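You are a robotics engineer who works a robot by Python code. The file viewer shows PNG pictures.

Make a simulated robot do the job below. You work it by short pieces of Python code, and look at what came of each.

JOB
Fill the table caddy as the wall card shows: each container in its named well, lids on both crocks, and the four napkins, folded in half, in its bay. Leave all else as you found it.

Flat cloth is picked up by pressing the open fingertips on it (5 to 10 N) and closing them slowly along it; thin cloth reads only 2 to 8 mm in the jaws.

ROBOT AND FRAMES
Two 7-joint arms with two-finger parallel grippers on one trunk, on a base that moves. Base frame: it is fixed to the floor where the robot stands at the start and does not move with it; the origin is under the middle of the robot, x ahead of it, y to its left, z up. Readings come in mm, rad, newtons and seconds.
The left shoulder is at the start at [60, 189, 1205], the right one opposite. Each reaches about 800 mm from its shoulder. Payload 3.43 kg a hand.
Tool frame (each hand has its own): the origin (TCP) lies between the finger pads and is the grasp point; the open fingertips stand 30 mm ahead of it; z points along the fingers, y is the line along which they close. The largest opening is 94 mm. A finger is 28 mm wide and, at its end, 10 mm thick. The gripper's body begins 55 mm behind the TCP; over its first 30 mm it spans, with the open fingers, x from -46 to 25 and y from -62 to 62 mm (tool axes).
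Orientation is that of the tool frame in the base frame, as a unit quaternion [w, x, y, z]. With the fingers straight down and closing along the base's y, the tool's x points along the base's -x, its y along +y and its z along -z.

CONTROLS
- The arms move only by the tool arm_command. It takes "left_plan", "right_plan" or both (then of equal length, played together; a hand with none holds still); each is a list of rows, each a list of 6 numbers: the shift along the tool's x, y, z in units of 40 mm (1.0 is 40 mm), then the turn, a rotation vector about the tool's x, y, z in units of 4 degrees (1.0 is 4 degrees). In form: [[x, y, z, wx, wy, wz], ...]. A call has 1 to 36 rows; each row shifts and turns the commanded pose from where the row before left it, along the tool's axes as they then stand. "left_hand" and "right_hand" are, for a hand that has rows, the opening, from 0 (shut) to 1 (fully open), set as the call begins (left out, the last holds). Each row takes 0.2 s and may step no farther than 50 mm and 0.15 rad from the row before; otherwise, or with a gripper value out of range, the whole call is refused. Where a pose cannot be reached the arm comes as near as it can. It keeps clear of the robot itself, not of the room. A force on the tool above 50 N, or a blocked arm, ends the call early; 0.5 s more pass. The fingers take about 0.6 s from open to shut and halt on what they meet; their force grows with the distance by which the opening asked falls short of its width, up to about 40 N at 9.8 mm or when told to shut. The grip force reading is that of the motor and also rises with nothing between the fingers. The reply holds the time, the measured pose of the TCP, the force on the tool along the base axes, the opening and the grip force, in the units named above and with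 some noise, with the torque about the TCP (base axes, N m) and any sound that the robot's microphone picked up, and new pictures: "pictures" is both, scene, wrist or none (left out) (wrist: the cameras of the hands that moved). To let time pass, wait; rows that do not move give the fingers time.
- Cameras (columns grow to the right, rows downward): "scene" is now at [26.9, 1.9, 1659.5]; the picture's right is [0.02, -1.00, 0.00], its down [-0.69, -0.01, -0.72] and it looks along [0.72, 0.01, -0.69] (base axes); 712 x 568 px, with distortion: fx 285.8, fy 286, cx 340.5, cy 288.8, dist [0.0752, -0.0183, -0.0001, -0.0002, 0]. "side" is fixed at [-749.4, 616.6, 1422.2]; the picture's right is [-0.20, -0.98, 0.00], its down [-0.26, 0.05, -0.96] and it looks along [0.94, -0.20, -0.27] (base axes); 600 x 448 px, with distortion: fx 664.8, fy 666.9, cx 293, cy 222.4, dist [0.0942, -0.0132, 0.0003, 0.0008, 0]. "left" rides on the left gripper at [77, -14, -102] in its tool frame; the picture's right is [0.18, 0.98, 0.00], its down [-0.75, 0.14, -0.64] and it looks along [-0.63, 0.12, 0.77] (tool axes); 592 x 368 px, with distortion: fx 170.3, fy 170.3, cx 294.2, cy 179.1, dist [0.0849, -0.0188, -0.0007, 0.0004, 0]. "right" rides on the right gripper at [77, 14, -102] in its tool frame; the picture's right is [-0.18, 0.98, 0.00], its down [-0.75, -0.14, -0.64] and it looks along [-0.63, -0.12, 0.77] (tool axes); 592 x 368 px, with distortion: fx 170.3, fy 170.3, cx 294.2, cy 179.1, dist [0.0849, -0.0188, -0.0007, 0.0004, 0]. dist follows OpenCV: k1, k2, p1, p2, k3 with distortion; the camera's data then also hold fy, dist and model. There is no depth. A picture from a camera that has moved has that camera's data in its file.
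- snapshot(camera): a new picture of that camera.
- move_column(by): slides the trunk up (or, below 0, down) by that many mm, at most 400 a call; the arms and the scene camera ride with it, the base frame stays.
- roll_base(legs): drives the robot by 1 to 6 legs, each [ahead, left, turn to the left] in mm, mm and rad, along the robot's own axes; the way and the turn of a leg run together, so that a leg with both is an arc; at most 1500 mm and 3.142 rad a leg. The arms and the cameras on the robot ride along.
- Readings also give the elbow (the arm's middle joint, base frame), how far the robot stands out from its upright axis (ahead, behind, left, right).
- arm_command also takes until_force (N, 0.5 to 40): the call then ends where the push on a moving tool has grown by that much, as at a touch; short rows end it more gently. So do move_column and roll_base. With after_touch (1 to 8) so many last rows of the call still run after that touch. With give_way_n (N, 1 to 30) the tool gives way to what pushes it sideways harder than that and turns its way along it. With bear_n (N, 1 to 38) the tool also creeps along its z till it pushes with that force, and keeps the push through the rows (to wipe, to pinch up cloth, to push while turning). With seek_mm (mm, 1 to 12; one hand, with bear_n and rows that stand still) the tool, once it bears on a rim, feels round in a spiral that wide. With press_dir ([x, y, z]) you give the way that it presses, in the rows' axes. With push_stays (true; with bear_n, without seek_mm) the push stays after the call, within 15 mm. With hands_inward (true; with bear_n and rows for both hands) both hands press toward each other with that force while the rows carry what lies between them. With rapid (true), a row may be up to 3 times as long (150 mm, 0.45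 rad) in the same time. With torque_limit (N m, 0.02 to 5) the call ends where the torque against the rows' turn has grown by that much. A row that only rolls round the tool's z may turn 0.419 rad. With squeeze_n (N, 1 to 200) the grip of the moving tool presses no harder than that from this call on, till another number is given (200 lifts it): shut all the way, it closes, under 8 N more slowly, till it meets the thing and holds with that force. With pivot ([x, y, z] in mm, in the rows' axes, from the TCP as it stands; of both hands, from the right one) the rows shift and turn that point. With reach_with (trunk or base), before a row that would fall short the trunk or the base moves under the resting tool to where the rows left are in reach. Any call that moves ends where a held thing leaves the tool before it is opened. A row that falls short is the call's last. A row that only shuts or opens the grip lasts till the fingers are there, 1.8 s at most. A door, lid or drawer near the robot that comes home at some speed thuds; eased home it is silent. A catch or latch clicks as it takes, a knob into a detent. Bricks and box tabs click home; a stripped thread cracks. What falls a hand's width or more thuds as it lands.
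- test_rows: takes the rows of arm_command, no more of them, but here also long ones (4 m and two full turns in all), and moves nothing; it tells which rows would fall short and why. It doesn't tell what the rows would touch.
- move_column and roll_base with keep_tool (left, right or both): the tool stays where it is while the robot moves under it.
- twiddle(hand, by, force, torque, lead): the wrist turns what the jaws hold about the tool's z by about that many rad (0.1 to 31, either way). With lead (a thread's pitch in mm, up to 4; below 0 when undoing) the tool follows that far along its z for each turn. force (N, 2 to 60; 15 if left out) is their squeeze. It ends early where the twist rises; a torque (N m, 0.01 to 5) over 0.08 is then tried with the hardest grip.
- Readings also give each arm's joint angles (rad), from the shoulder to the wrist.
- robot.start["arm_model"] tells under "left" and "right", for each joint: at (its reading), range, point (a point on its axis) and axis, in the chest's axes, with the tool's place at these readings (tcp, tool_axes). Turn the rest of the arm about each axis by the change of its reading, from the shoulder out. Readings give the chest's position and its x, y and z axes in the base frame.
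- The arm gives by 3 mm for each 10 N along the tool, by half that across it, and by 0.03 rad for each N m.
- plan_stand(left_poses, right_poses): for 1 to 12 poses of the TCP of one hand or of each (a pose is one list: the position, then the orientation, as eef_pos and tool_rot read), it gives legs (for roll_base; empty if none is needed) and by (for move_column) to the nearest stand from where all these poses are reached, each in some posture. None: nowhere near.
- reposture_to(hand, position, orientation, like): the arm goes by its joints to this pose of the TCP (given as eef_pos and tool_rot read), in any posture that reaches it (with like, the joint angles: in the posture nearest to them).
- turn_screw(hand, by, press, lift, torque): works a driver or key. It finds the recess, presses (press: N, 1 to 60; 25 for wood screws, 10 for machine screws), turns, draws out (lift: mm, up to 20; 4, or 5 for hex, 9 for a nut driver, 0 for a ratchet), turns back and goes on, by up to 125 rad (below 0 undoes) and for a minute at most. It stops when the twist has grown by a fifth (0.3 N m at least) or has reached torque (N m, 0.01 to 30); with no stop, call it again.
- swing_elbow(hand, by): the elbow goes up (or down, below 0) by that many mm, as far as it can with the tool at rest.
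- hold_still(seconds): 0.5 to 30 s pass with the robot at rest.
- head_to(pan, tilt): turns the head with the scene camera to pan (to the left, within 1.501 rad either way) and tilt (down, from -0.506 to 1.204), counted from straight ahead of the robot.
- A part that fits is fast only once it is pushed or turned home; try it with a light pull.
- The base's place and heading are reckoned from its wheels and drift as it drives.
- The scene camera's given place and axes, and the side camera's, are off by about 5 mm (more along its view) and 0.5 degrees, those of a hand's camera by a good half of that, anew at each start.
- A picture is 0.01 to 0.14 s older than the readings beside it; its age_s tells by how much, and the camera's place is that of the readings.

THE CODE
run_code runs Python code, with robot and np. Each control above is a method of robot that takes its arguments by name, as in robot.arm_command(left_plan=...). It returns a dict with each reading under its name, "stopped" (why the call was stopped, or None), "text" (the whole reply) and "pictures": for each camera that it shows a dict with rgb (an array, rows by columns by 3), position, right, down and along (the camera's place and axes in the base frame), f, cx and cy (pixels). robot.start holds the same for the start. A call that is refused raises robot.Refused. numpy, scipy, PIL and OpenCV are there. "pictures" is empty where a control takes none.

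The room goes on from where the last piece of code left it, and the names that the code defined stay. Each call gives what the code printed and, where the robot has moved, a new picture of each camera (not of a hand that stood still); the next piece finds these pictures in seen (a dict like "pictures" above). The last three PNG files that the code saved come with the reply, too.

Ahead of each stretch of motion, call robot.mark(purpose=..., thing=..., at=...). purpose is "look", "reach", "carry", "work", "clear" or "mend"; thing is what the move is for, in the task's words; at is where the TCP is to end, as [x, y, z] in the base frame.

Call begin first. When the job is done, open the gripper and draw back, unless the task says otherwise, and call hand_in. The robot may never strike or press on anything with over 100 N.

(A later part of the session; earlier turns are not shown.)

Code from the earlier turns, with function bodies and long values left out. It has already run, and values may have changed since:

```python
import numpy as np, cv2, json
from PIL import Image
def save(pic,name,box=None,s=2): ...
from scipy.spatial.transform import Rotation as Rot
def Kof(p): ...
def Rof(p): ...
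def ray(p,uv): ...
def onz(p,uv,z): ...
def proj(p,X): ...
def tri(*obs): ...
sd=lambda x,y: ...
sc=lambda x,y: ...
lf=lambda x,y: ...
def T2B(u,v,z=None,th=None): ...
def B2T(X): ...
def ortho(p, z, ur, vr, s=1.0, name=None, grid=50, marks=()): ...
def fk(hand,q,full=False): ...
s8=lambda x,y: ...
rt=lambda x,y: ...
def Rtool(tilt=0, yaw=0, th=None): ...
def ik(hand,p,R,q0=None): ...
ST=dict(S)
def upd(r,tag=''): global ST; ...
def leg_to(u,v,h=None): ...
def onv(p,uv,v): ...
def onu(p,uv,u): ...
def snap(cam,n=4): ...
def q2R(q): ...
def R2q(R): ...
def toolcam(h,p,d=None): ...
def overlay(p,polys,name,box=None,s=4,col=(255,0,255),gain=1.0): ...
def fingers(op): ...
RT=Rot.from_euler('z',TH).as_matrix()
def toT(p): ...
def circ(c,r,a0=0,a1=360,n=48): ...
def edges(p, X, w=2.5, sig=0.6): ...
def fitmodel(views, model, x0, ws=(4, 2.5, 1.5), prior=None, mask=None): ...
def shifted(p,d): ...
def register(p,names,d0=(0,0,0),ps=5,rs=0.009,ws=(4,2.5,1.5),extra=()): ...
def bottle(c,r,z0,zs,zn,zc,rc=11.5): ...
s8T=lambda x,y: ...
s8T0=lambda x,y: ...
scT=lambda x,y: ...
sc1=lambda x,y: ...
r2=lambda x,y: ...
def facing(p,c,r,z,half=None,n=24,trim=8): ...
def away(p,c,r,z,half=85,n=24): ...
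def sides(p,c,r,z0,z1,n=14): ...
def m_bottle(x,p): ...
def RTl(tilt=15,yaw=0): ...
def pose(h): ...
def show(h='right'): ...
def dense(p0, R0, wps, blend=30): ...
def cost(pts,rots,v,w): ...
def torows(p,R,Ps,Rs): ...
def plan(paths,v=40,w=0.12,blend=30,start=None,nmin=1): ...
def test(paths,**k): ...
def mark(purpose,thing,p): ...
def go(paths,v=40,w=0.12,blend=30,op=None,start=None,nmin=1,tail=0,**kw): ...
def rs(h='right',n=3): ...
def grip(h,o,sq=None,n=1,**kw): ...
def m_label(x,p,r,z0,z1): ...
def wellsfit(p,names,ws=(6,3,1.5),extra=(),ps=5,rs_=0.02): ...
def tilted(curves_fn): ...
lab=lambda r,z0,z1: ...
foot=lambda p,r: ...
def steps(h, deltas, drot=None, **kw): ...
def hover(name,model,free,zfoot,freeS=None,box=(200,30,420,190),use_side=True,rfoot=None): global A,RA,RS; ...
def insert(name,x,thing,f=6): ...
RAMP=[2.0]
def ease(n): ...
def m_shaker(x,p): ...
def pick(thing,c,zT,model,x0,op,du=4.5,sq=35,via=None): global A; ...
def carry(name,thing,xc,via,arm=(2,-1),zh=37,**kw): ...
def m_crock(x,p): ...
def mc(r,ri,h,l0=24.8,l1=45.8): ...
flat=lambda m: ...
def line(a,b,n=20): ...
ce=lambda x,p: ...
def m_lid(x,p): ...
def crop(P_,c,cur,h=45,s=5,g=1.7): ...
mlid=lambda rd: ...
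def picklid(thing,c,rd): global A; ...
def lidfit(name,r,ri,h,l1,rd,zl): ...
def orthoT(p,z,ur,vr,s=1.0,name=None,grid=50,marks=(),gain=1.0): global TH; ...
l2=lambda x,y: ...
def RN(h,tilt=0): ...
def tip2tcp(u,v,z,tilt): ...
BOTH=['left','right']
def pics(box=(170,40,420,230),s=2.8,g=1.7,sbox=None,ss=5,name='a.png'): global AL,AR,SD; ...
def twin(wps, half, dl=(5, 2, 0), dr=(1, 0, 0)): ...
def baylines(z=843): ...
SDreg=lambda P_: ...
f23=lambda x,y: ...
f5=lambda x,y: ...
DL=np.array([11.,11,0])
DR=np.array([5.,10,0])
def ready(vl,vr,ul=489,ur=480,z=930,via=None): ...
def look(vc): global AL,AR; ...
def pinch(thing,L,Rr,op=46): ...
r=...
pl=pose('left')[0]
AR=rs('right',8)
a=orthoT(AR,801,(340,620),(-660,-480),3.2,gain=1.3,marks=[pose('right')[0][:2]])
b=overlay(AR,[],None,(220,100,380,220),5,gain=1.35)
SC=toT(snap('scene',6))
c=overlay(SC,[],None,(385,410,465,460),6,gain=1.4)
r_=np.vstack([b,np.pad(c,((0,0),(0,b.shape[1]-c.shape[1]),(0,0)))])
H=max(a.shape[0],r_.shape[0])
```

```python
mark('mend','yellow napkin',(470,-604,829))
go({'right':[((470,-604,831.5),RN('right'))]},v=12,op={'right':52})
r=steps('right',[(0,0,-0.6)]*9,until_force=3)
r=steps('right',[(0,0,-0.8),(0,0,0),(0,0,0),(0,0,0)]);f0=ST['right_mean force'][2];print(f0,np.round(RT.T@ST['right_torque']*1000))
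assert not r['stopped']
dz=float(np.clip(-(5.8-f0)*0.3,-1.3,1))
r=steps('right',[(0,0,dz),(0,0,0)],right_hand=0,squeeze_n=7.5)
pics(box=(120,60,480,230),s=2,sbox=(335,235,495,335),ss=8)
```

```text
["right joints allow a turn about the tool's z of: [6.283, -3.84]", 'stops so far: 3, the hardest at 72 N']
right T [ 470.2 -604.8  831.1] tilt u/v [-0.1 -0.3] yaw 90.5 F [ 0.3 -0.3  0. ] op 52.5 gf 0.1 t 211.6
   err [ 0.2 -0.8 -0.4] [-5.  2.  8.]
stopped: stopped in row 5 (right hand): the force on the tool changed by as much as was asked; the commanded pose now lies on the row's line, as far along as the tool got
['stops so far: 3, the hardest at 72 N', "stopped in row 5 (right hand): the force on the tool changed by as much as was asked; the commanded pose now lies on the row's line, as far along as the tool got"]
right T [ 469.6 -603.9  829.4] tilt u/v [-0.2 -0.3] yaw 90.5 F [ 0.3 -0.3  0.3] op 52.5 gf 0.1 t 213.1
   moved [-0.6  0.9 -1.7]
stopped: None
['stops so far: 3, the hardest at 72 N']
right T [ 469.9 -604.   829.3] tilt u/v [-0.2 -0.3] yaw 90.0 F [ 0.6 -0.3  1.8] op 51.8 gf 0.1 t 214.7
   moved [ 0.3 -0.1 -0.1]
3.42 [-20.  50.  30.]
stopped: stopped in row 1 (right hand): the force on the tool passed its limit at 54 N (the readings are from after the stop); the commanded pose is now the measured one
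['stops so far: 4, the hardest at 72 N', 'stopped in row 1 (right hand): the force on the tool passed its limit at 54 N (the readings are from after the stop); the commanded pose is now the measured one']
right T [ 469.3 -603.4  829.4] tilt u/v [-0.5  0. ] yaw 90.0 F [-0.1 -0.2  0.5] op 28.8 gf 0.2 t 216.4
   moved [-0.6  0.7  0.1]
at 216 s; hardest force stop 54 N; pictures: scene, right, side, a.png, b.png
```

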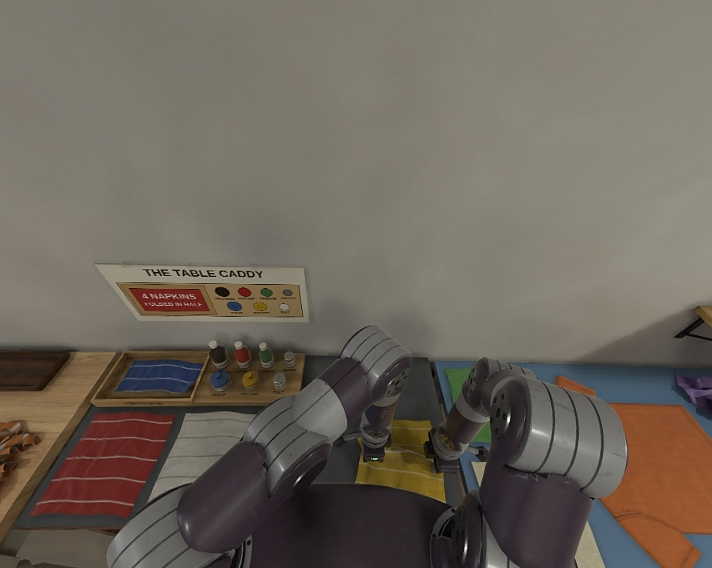

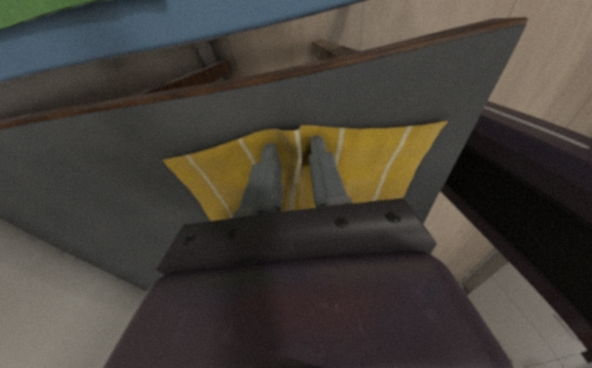

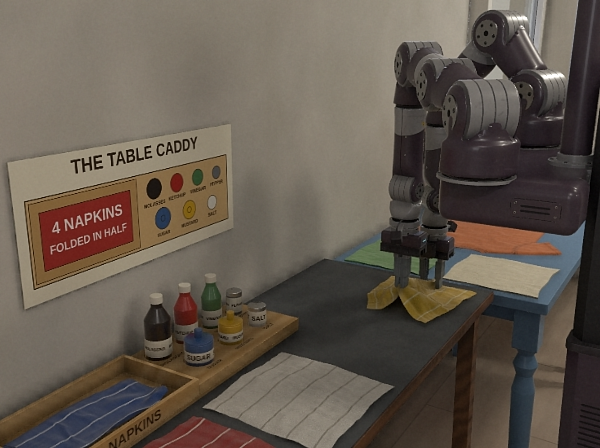

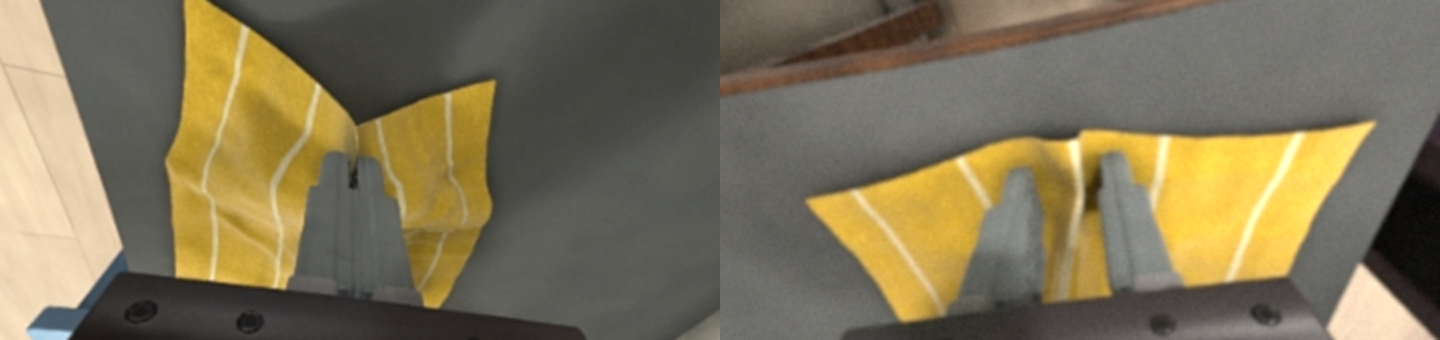

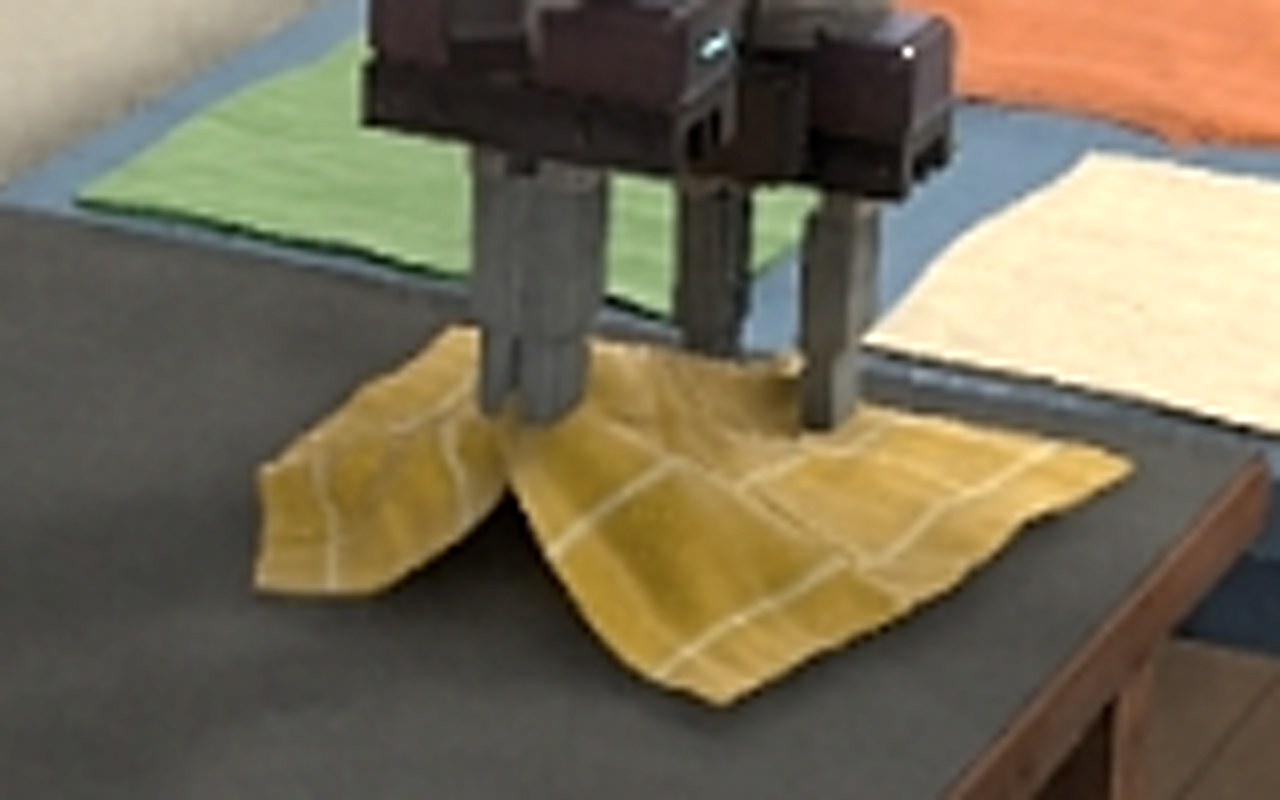

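```python
grip('right',0,7.5,n=2)
pics(box=(170,60,420,230),s=2.8,g=1.4,sbox=(335,235,495,335),ss=8)
```

```text
right T [ 470.2 -603.6  829.7] tilt u/v [-0.5  0. ] yaw 90.0 F [0.2 0.1 0. ] op 11.2 gf 0.6 t 217.7
at 218 s; pictures: scene, right, side, a.png, b.png
```

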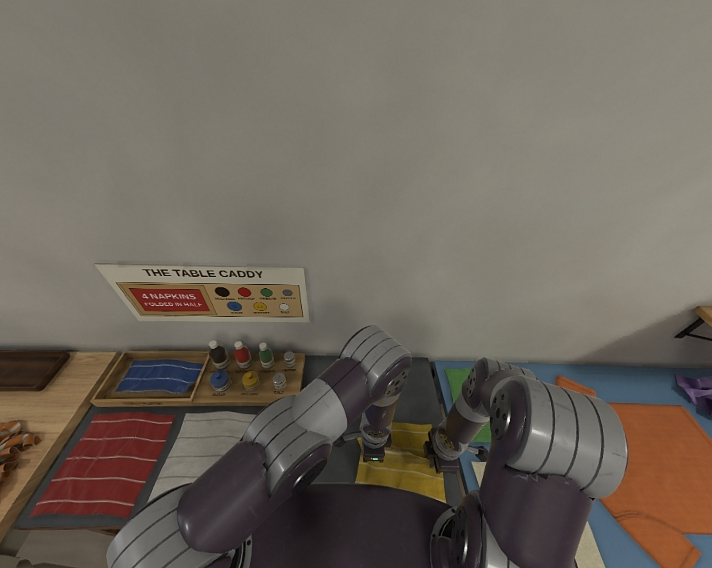

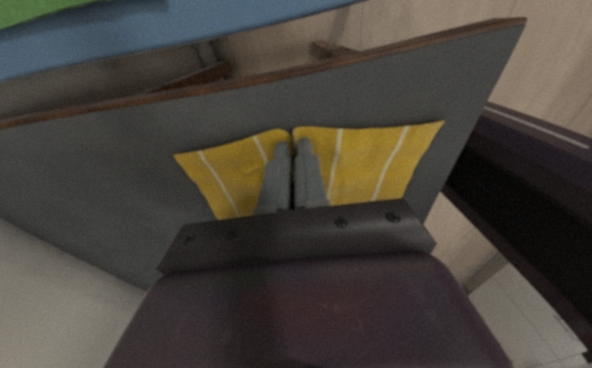

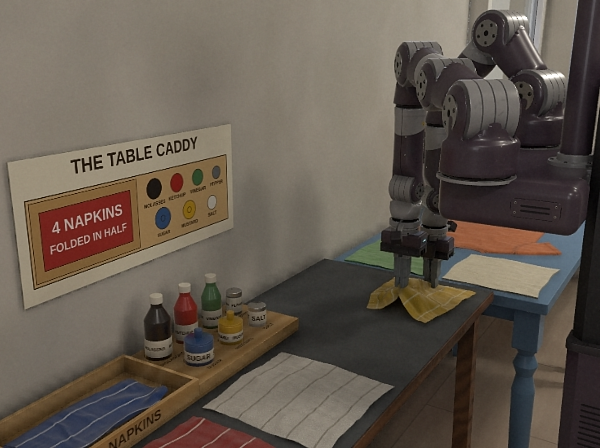

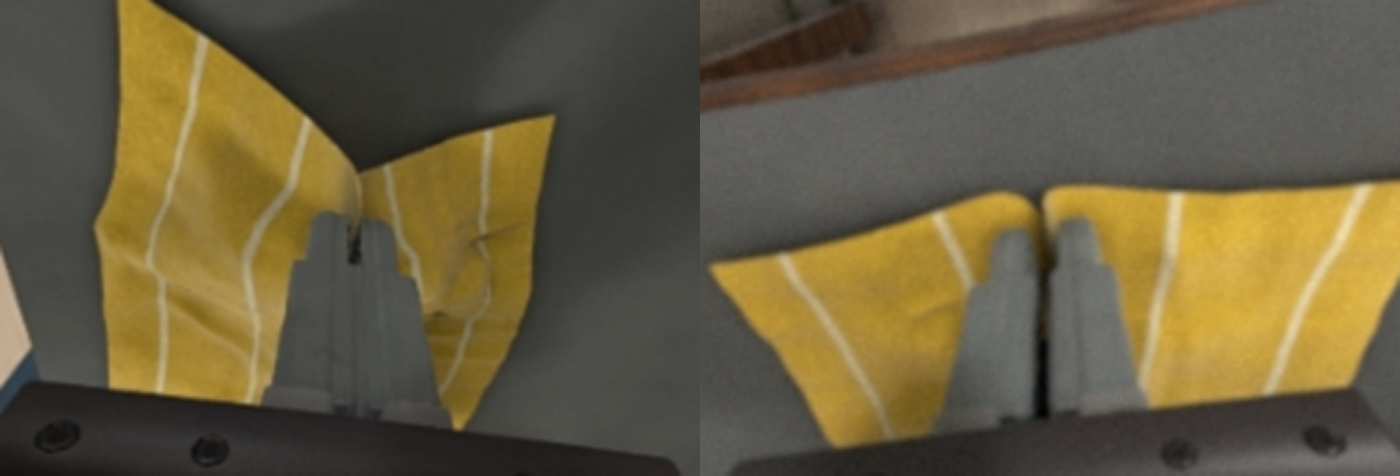

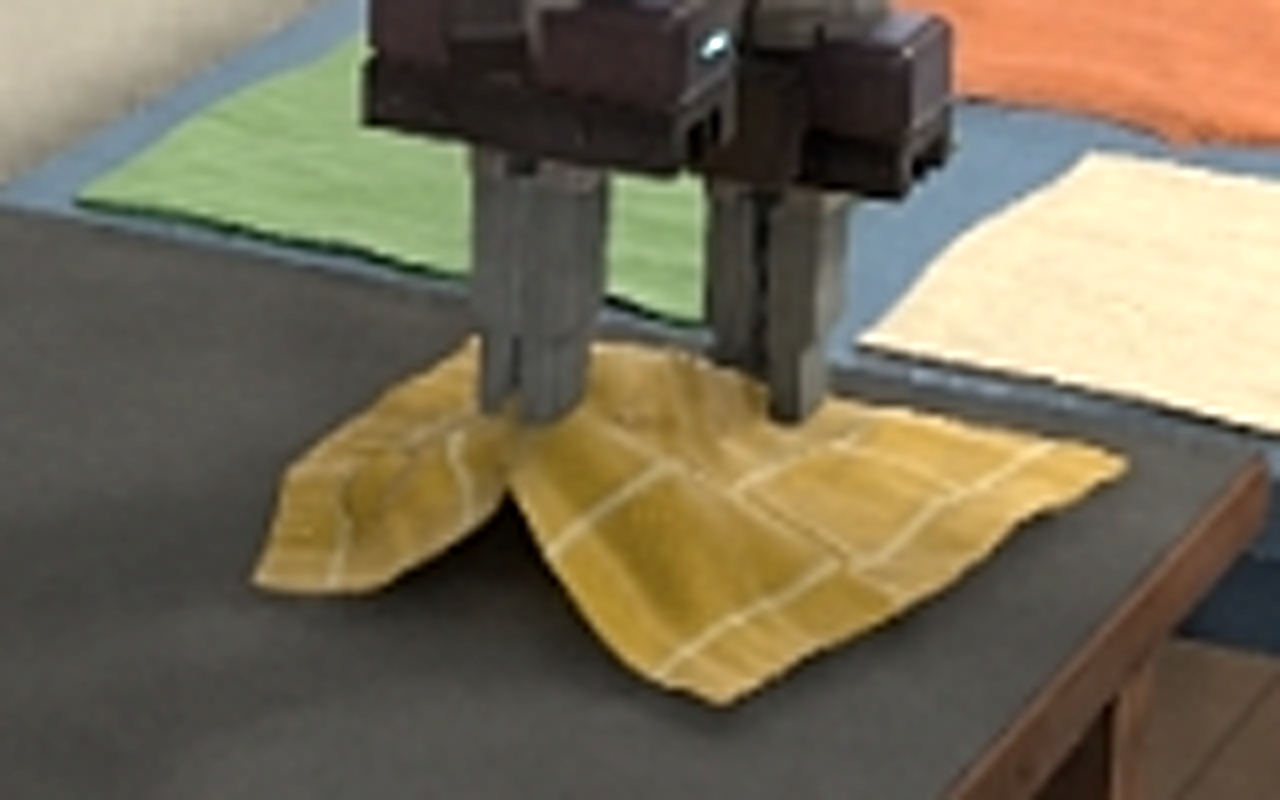

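```python
grip(BOTH,0,200,n=2)
AR=rs('right',6)
orthoT(AR,800,(340,620),(-660,-500),3.2,'a.png',gain=1.3,marks=[pose('right')[0][:2]]);
```

```text
left T [ 480.8 -413.2  889.4] tilt u/v [0.5 0.3] yaw -90.0 F [-0.1 -0.1  0.2] op 1.9 gf 23.0 t 218.6
right T [ 469.4 -603.4  829.8] tilt u/v [-0.6  0. ] yaw 90.0 F [0.3 0.1 0.2] op 8.3 gf 8.5 t 218.6
at 219 s; pictures: scene, side, a.png
```

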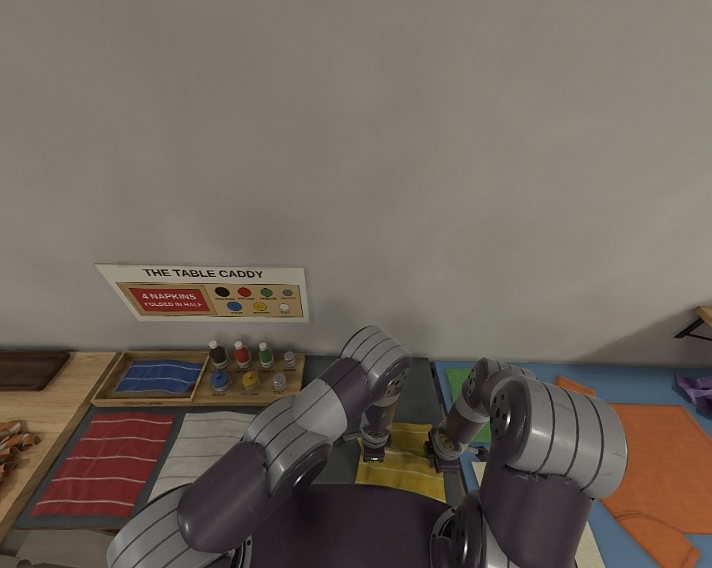

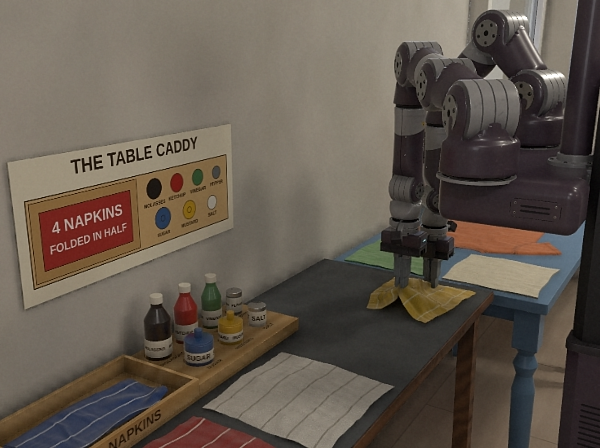

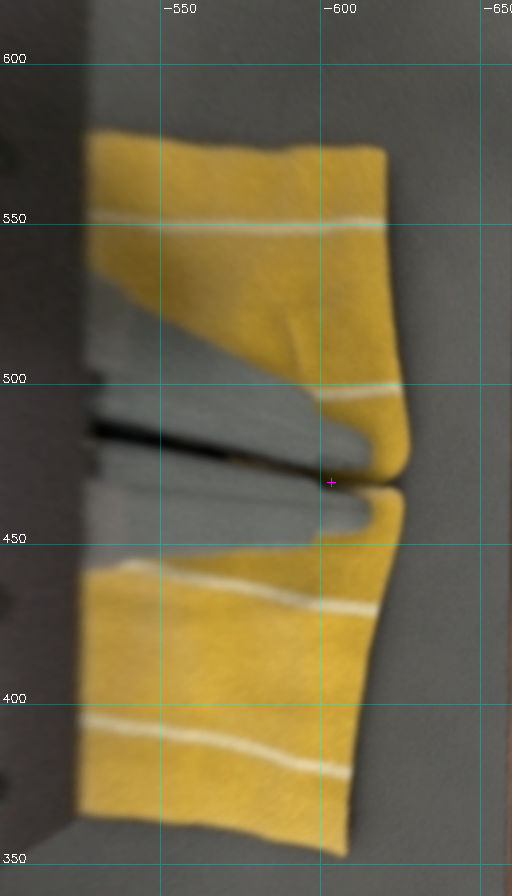

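```python
grip(BOTH,0,30,n=4)
pl=pose('left')[0];pr=pose('right')[0];sep=np.linalg.norm((pl-pr)[1:]);print('chord',sep)
pth={'left':[((482,-409,975),RN('left'))],'right':[((473,-605,900),None,30),((474,-606,976),RN('right'))]}
test(pth,v=22);
```

```text
left T [ 480.8 -413.2  889.8] tilt u/v [0.6 0.3] yaw -90.0 F [-0.3 -0.4  0.2] op 1.9 gf 39.7 t 219.6
right T [ 469.7 -603.6  829.7] tilt u/v [-0.7  0.1] yaw 90.0 F [ 0.2 -0.1  0.1] op 1.9 gf 40.3 t 219.6
chord 199.74251576943635
9 rows: left hand would fall short: row 3, 5, 6, 7, 9 (row 3: joint 7 at its end (1 is at the shoulder); short by 13.0 mm and 0.0 rad; another posture of the arm reaches the last pose; with reach_with the robot looks for a place from which the rows are in reach)
at 220 s; pictures: scene, right, side
```

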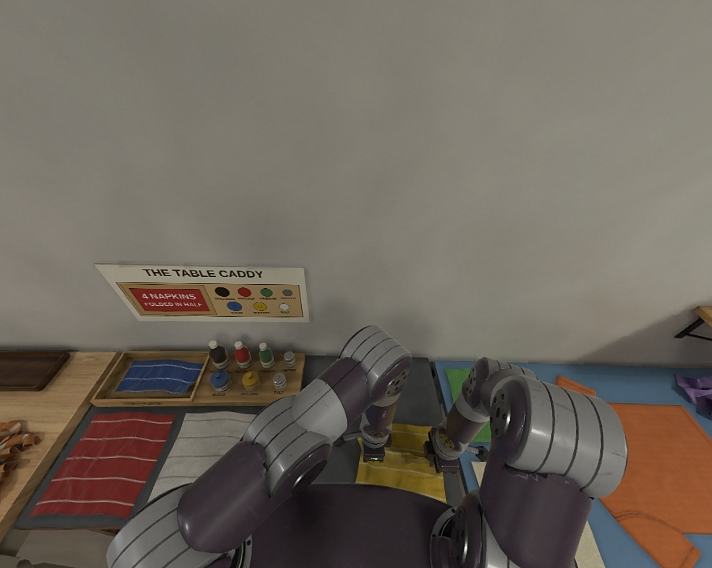

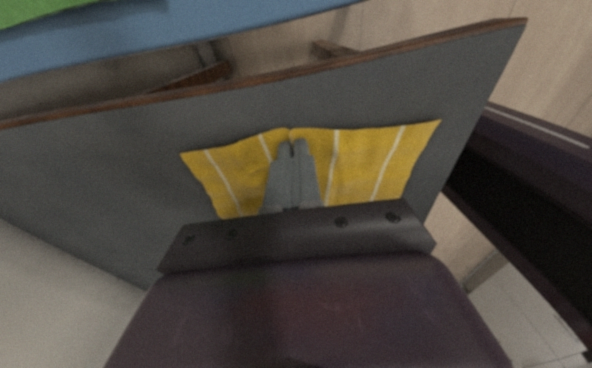

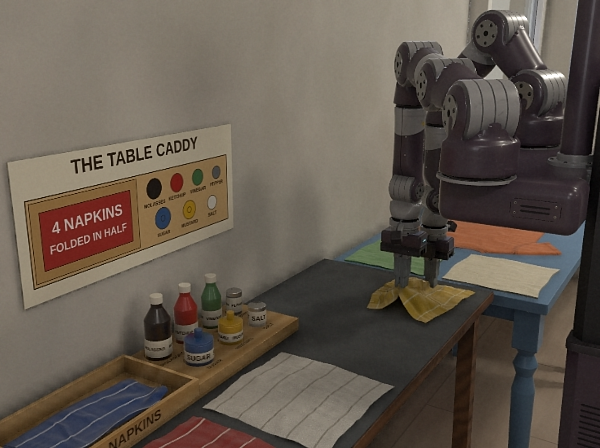

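```python
mark('work','yellow napkin, fold in half',(473,-594,891))
go({'right':[((472,-600,860),None,20),((473,-594,891),RN('right'))]},v=18)
print(ST['left_joint angles'],ST['right_joint angles'],ST['chest position'])
q=np.array(ST['left_joint angles']);like=q.copy();like[6]=q[6]+q[4];like[4]=0;like[5]=0.01
print(like,fk('left',q)[0],fk('left',like)[0],Rot.from_matrix(fk('left',q)[1]@fk('left',like)[1].T).magnitude())
robot.mark(purpose='mend',thing='yellow napkin',at=ST['left_eef_pos'])
r=upd(robot.reposture_to(hand='left',position=list(ST['left_eef_pos']),orientation=R2q(RT@RN('left')).tolist(),like=like.tolist()),'repost')
print(r['stopped'],r['left_joint angles'],r['chest position']);show('left');show('right')
pth={'left':[((482,-409,975),RN('left'))],'right':[((474,-606,976),RN('right'))]}
test(pth,v=22);
```

```text
["right joints allow a turn about the tool's z of: [6.283, -3.84]", 'stops so far: 4, the hardest at 72 N']
right T [ 472.3 -594.1  890.4] tilt u/v [0.5 0.1] yaw 90.0 F [ 0.2 -0.1 -0.5] op 1.9 gf 40.2 t 221.2
   err [-0.7 -0.1 -0.6] [ 1. -8. -1.]
[-0.857, 1.365, -0.194, 1.957, 2.286, -0.016, -2.986] [0.298, 0.391, 1.501, 1.243, -0.993, -0.003, -0.888] [370.8, -92.2, 1302.7]
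[-0.9  1.4 -0.2  2.   0.   0.  -0.7] [ 292.7  -77.4 -412. ] [ 290.9  -78.9 -412. ] 0.012109587407407321
None [-0.853, 1.405, -0.215, 1.946, 2.234, -0.007, -2.936] [371.0, -92.0, 1312.7]
left T [ 479.8 -412.4  889.9] tilt u/v [0.2 0.3] yaw -90.0 F [-0.2  0.1  0.7] op 1.9 gf 39.7 t 224.0
right T [ 472.5 -594.1  890.1] tilt u/v [0.5 0.1] yaw 90.0 F [ 0.3 -0.1 -0.2] op 1.9 gf 39.9 t 224.0
6 rows: every row is in reach
at 224 s; pictures: scene, right, side
```

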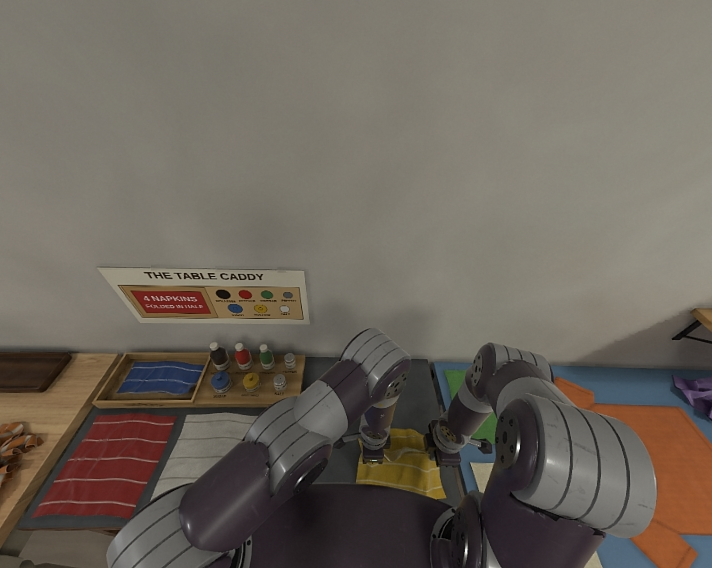

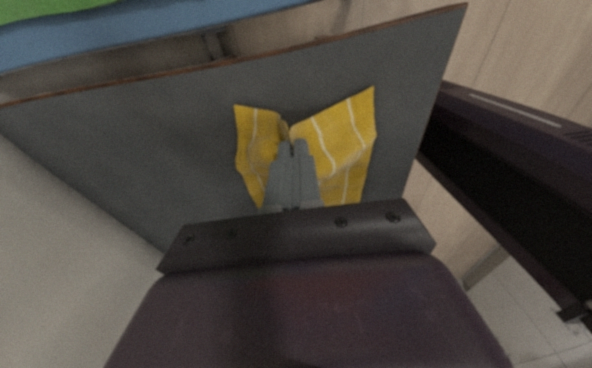

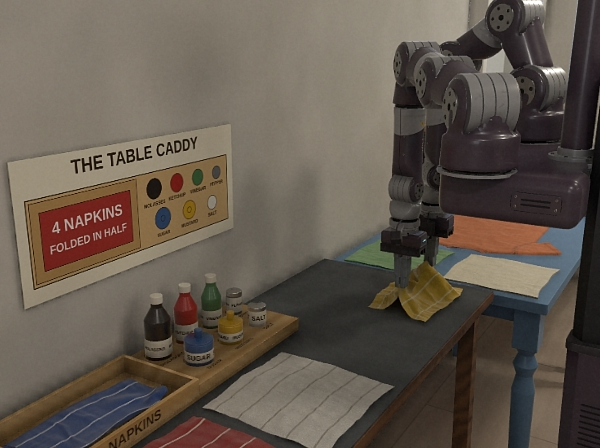

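```python
mark('work','yellow napkin, fold in half',(474,-606,976))
go(pth,v=20,tail=1)
print(ST['left_joint angles'],ST['right_joint angles'],ST['chest position'])
pics(box=(170,40,420,230),s=2.8,g=1.4,sbox=(335,215,495,335),ss=7)
b=B2T(ST['robot x, y, heading']);off=np.array([b[0]-192,b[1]-144,0])
test(twin([(530,288,975,6,90),(778,288,972,30,25),(790,288,940,32),(748,288,895,28),(683,288,830,24)],97.5,DL+off,DR+off),v=34);
```

```text
["left joints allow a turn about the tool's z of: [0.349, -6.283]", "right joints allow a turn about the tool's z of: [6.283, -3.84]", 'stops so far: 4, the hardest at 72 N']
left T [ 481.1 -407.5  974.1] tilt u/v [ 1.4 -0.3] yaw -90.0 F [-0.4 -0.3  0.3] op 1.9 gf 40.3 t 226.2
   err [-0.9  1.5 -0.9] [ -6. -24.   0.]
right T [ 473.6 -605.6  976.2] tilt u/v [-0.1 -0.4] yaw 89.9 F [ 0.1 -0.3 -0.4] op 1.9 gf 40.0 t 226.2
   err [-0.4  0.4  0.2] [-7.  1. -2.]
[-0.846, 1.227, -0.222, 2.103, 2.321, -0.019, -3.03] [0.333, 0.307, 1.286, 1.541, -1.005, 0.009, -0.911] [370.9, -92.2, 1339.4]
24 rows: every row is in reach
at 226 s; pictures: scene, right, left, side, a.png, b.png
```

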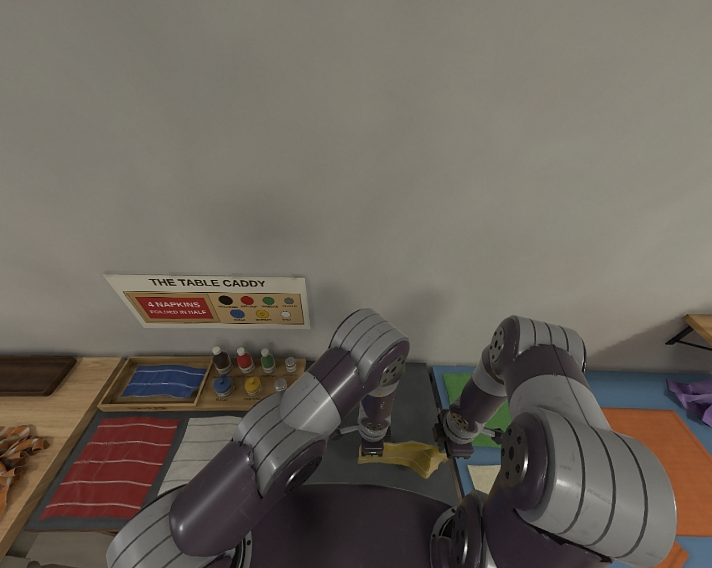

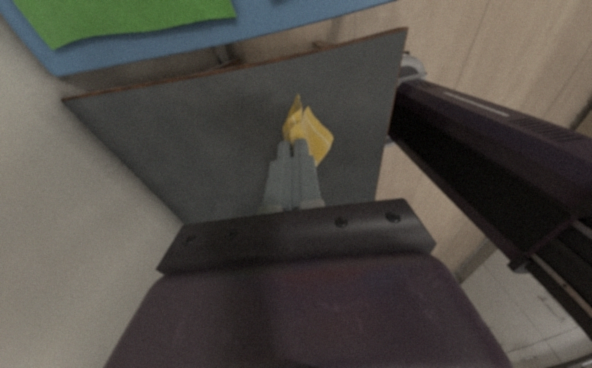

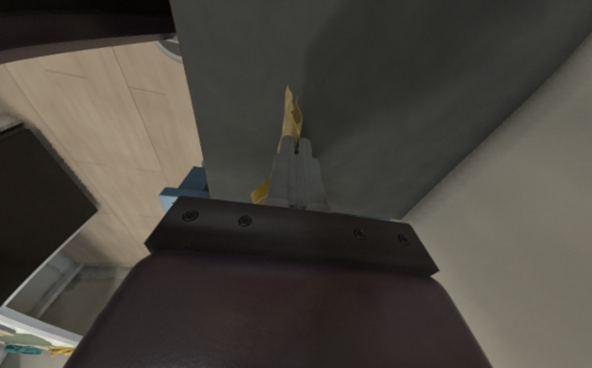

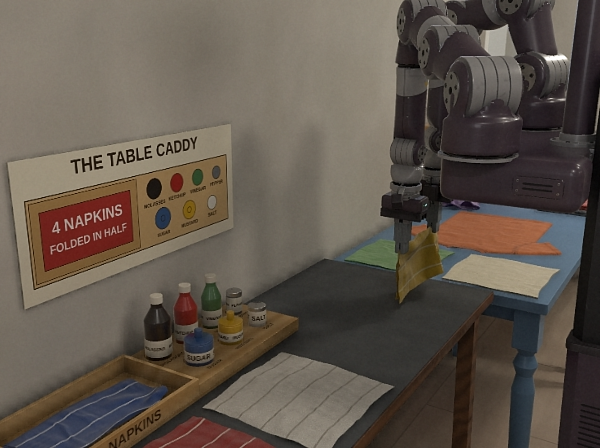

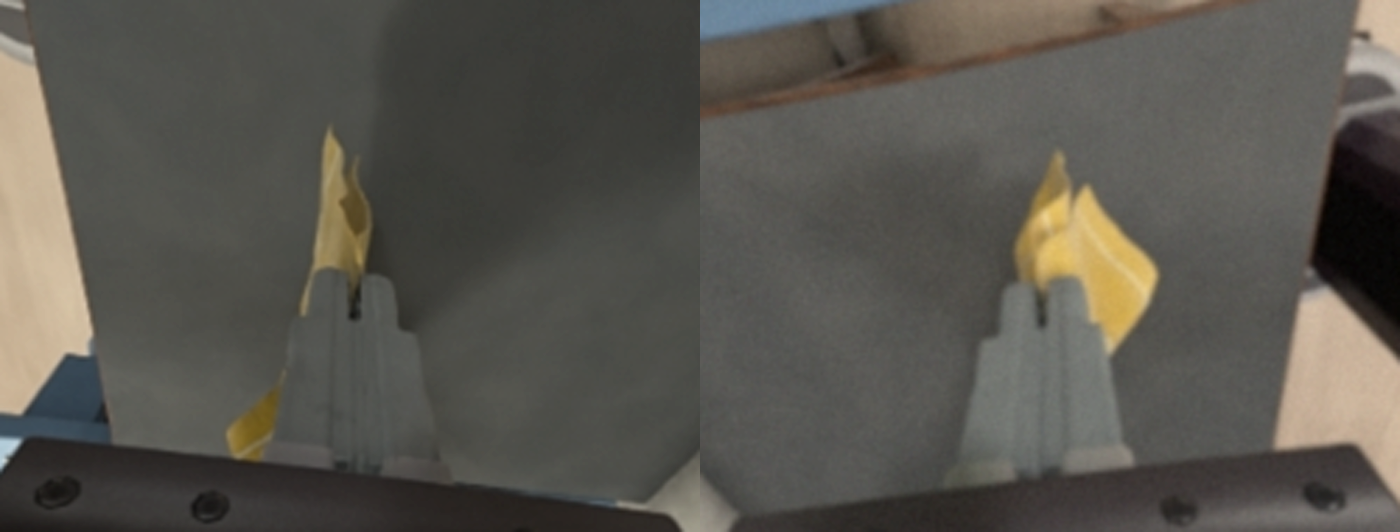

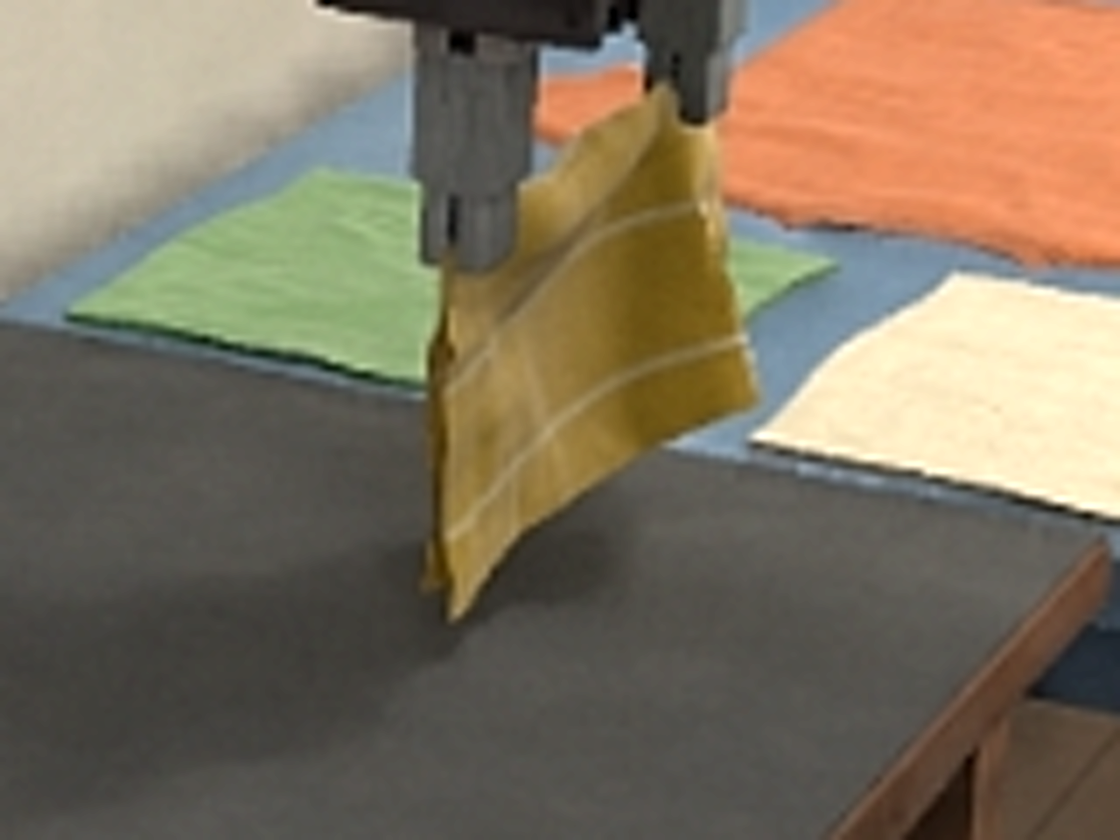

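```python
def twin(wps,half,dl,dr,roll=(0,0),dz=(0,0)):
    out={}
    for i,(h,sg,d) in enumerate((('left',1,dl),('right',-1,dr))):
        L=[]
        for w in wps:
            R=Rot.from_euler('y',-np.radians(w[3])).as_matrix()@Rot.from_euler('x',np.radians(roll[i])).as_matrix()@RN(h)
            L.append((np.array([w[0],w[1]+sg*half,w[2]+dz[i]])-30*R[:,2]+d,R)+tuple(w[4:]))
        out[h]=L
    return out
mark('carry','yellow napkin to the bay',(775,197,980))
r=upd(robot.roll_base(legs=[leg_to(192,140)]),'left');print(r['stopped'],B2T(ST['robot x, y, heading']),ST['robot x, y, heading'][2])
show('left');show('right')
AL=rs('left');AR=rs('right')
def drift():
    a=orthoT(AL,843,(600,850),(60,260),3,marks=[(633,138),(641,146),(803,146),(811,138)],gain=1.5)
    b=orthoT(AR,828,(600,850),(-240,-40),3,marks=[(631.8,-199.9),(694,-130.3,20.5),(773,-153.8,18.5),(811,-200.9)],gain=1.5)
    Image.fromarray(np.hstack([a,b])).save('a.png')
drift()
test(twin([(530,288,980,6,90),(775,288,978,30,25),(780,288,948,32)],98.5,DL,DR,(0,-11)),v=32);
```

```text
None [191.2 142.1   0.8] 0.81
left T [484.4  66.3 973.9] tilt u/v [ 1.3 -0.2] yaw -89.3 F [-0.2 -0.6  0.3] op 1.9 gf 39.6 t 229.3
right T [ 479.1 -132.4  975.6] tilt u/v [-0.1 -0.1] yaw 90.5 F [ 0.6  0.1 -0.2] op 1.9 gf 39.7 t 229.3
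20 rows: every row is in reach
at 230 s; pictures: scene, right, left, side, a.png
```

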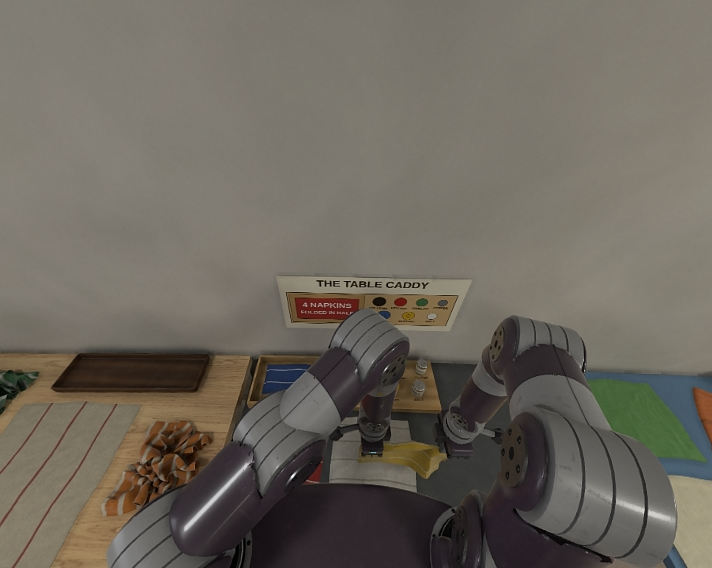

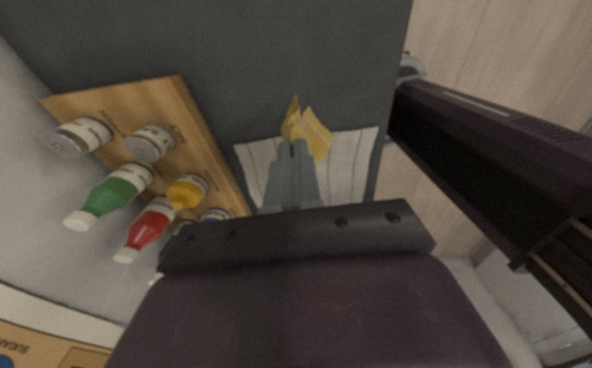

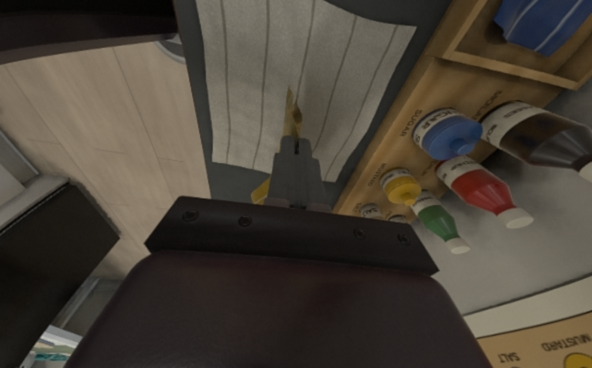

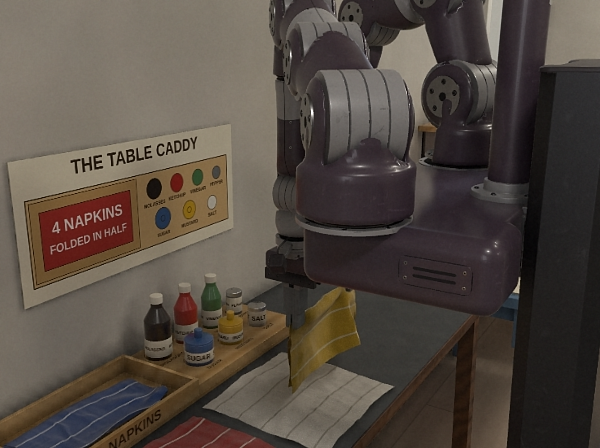

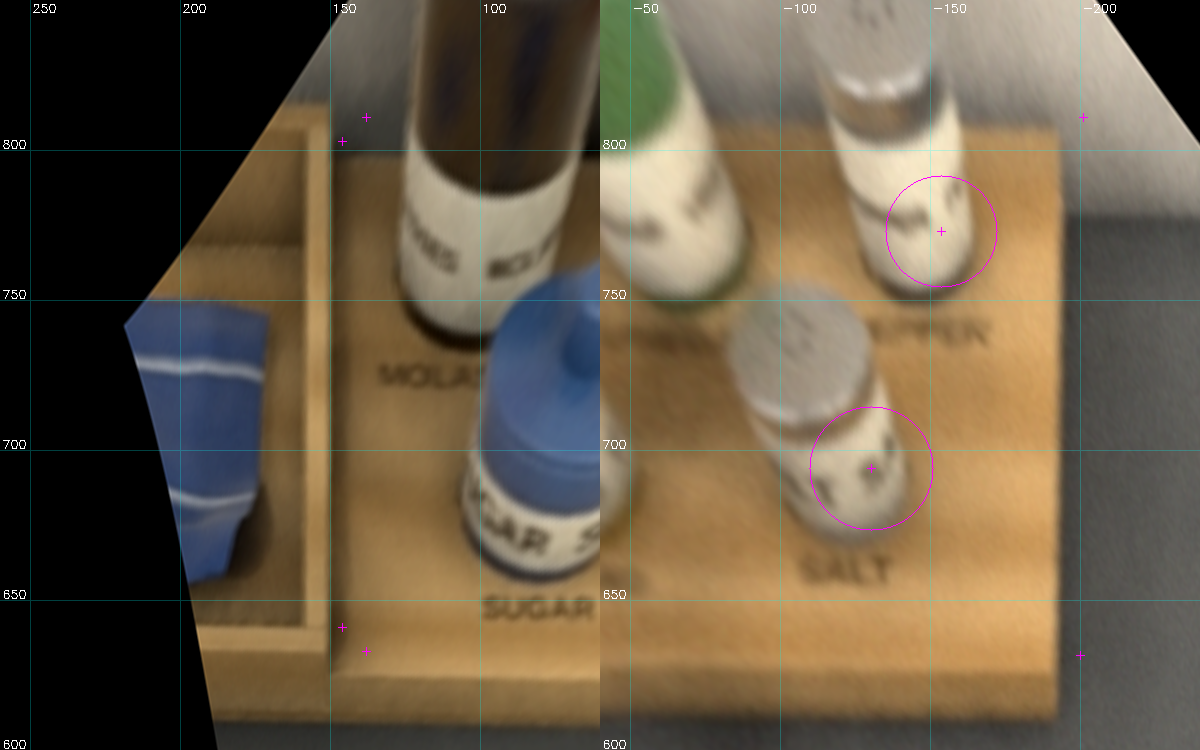

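```python
DL=np.array([9.,14,0]);DR=np.array([3.5,12,0])
RAMP[0]=3.5
pth=twin([(530,288,980,6,90),(778,288,978,30,25),(784,288,948,32)],98.5,DL,DR,(0,-11))
go(pth,v=30,tail=2)
print(ST['left_joint angles'],ST['right_joint angles'],ST['chest position'])
pics(box=(140,20,450,230),s=2.3,g=1.5,sbox=(0,250,240,448),ss=5)
def baymap(z=843,name='c.png'):
    a=orthoT(AL,z,(600,850),(280,480),3,marks=[np.array(m)+DL[:2] for m in[(641,438),(805,438)]],gain=1.4)
    b=orthoT(AR,z,(600,850),(100,300),3,marks=[np.array(m)+DR[:2] for m in[(641,141),(805,141)]],gain=1.4)
    Image.fromarray(np.hstack([a,b])).save(name)
baymap()
```

```text
["left joints allow a turn about the tool's z of: [0.873, -6.283]", "right joints allow a turn about the tool's z of: [3.316, -2.967]", 'stops so far: 4, the hardest at 72 N']
left T [777.9 402.7 972.8] tilt u/v [31.9 -0.2] yaw -90.0 F [ 0.5 -0.8  0.5] op 1.9 gf 41.0 t 235.6
   err [ 0.8  2.2 -0.6] [-2.  1. -2.]
right T [772.2 208.5 972.5] tilt u/v [ 31.8 -12.9] yaw 90.2 F [ 0.6  0.5 -0.1] op 1.9 gf 39.6 t 235.6
   err [ 0.3  1.3 -0.5] [-1.  4.  3.]
[0.175, 0.508, 0.892, 1.134, 1.049, 0.106, -2.765] [-0.62, 0.963, 0.375, 1.023, -0.901, 0.62, -0.194] [29.1, 238.0, 1219.1]
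at 236 s; pictures: scene, right, left, side, a.png, b.png, c.png
```

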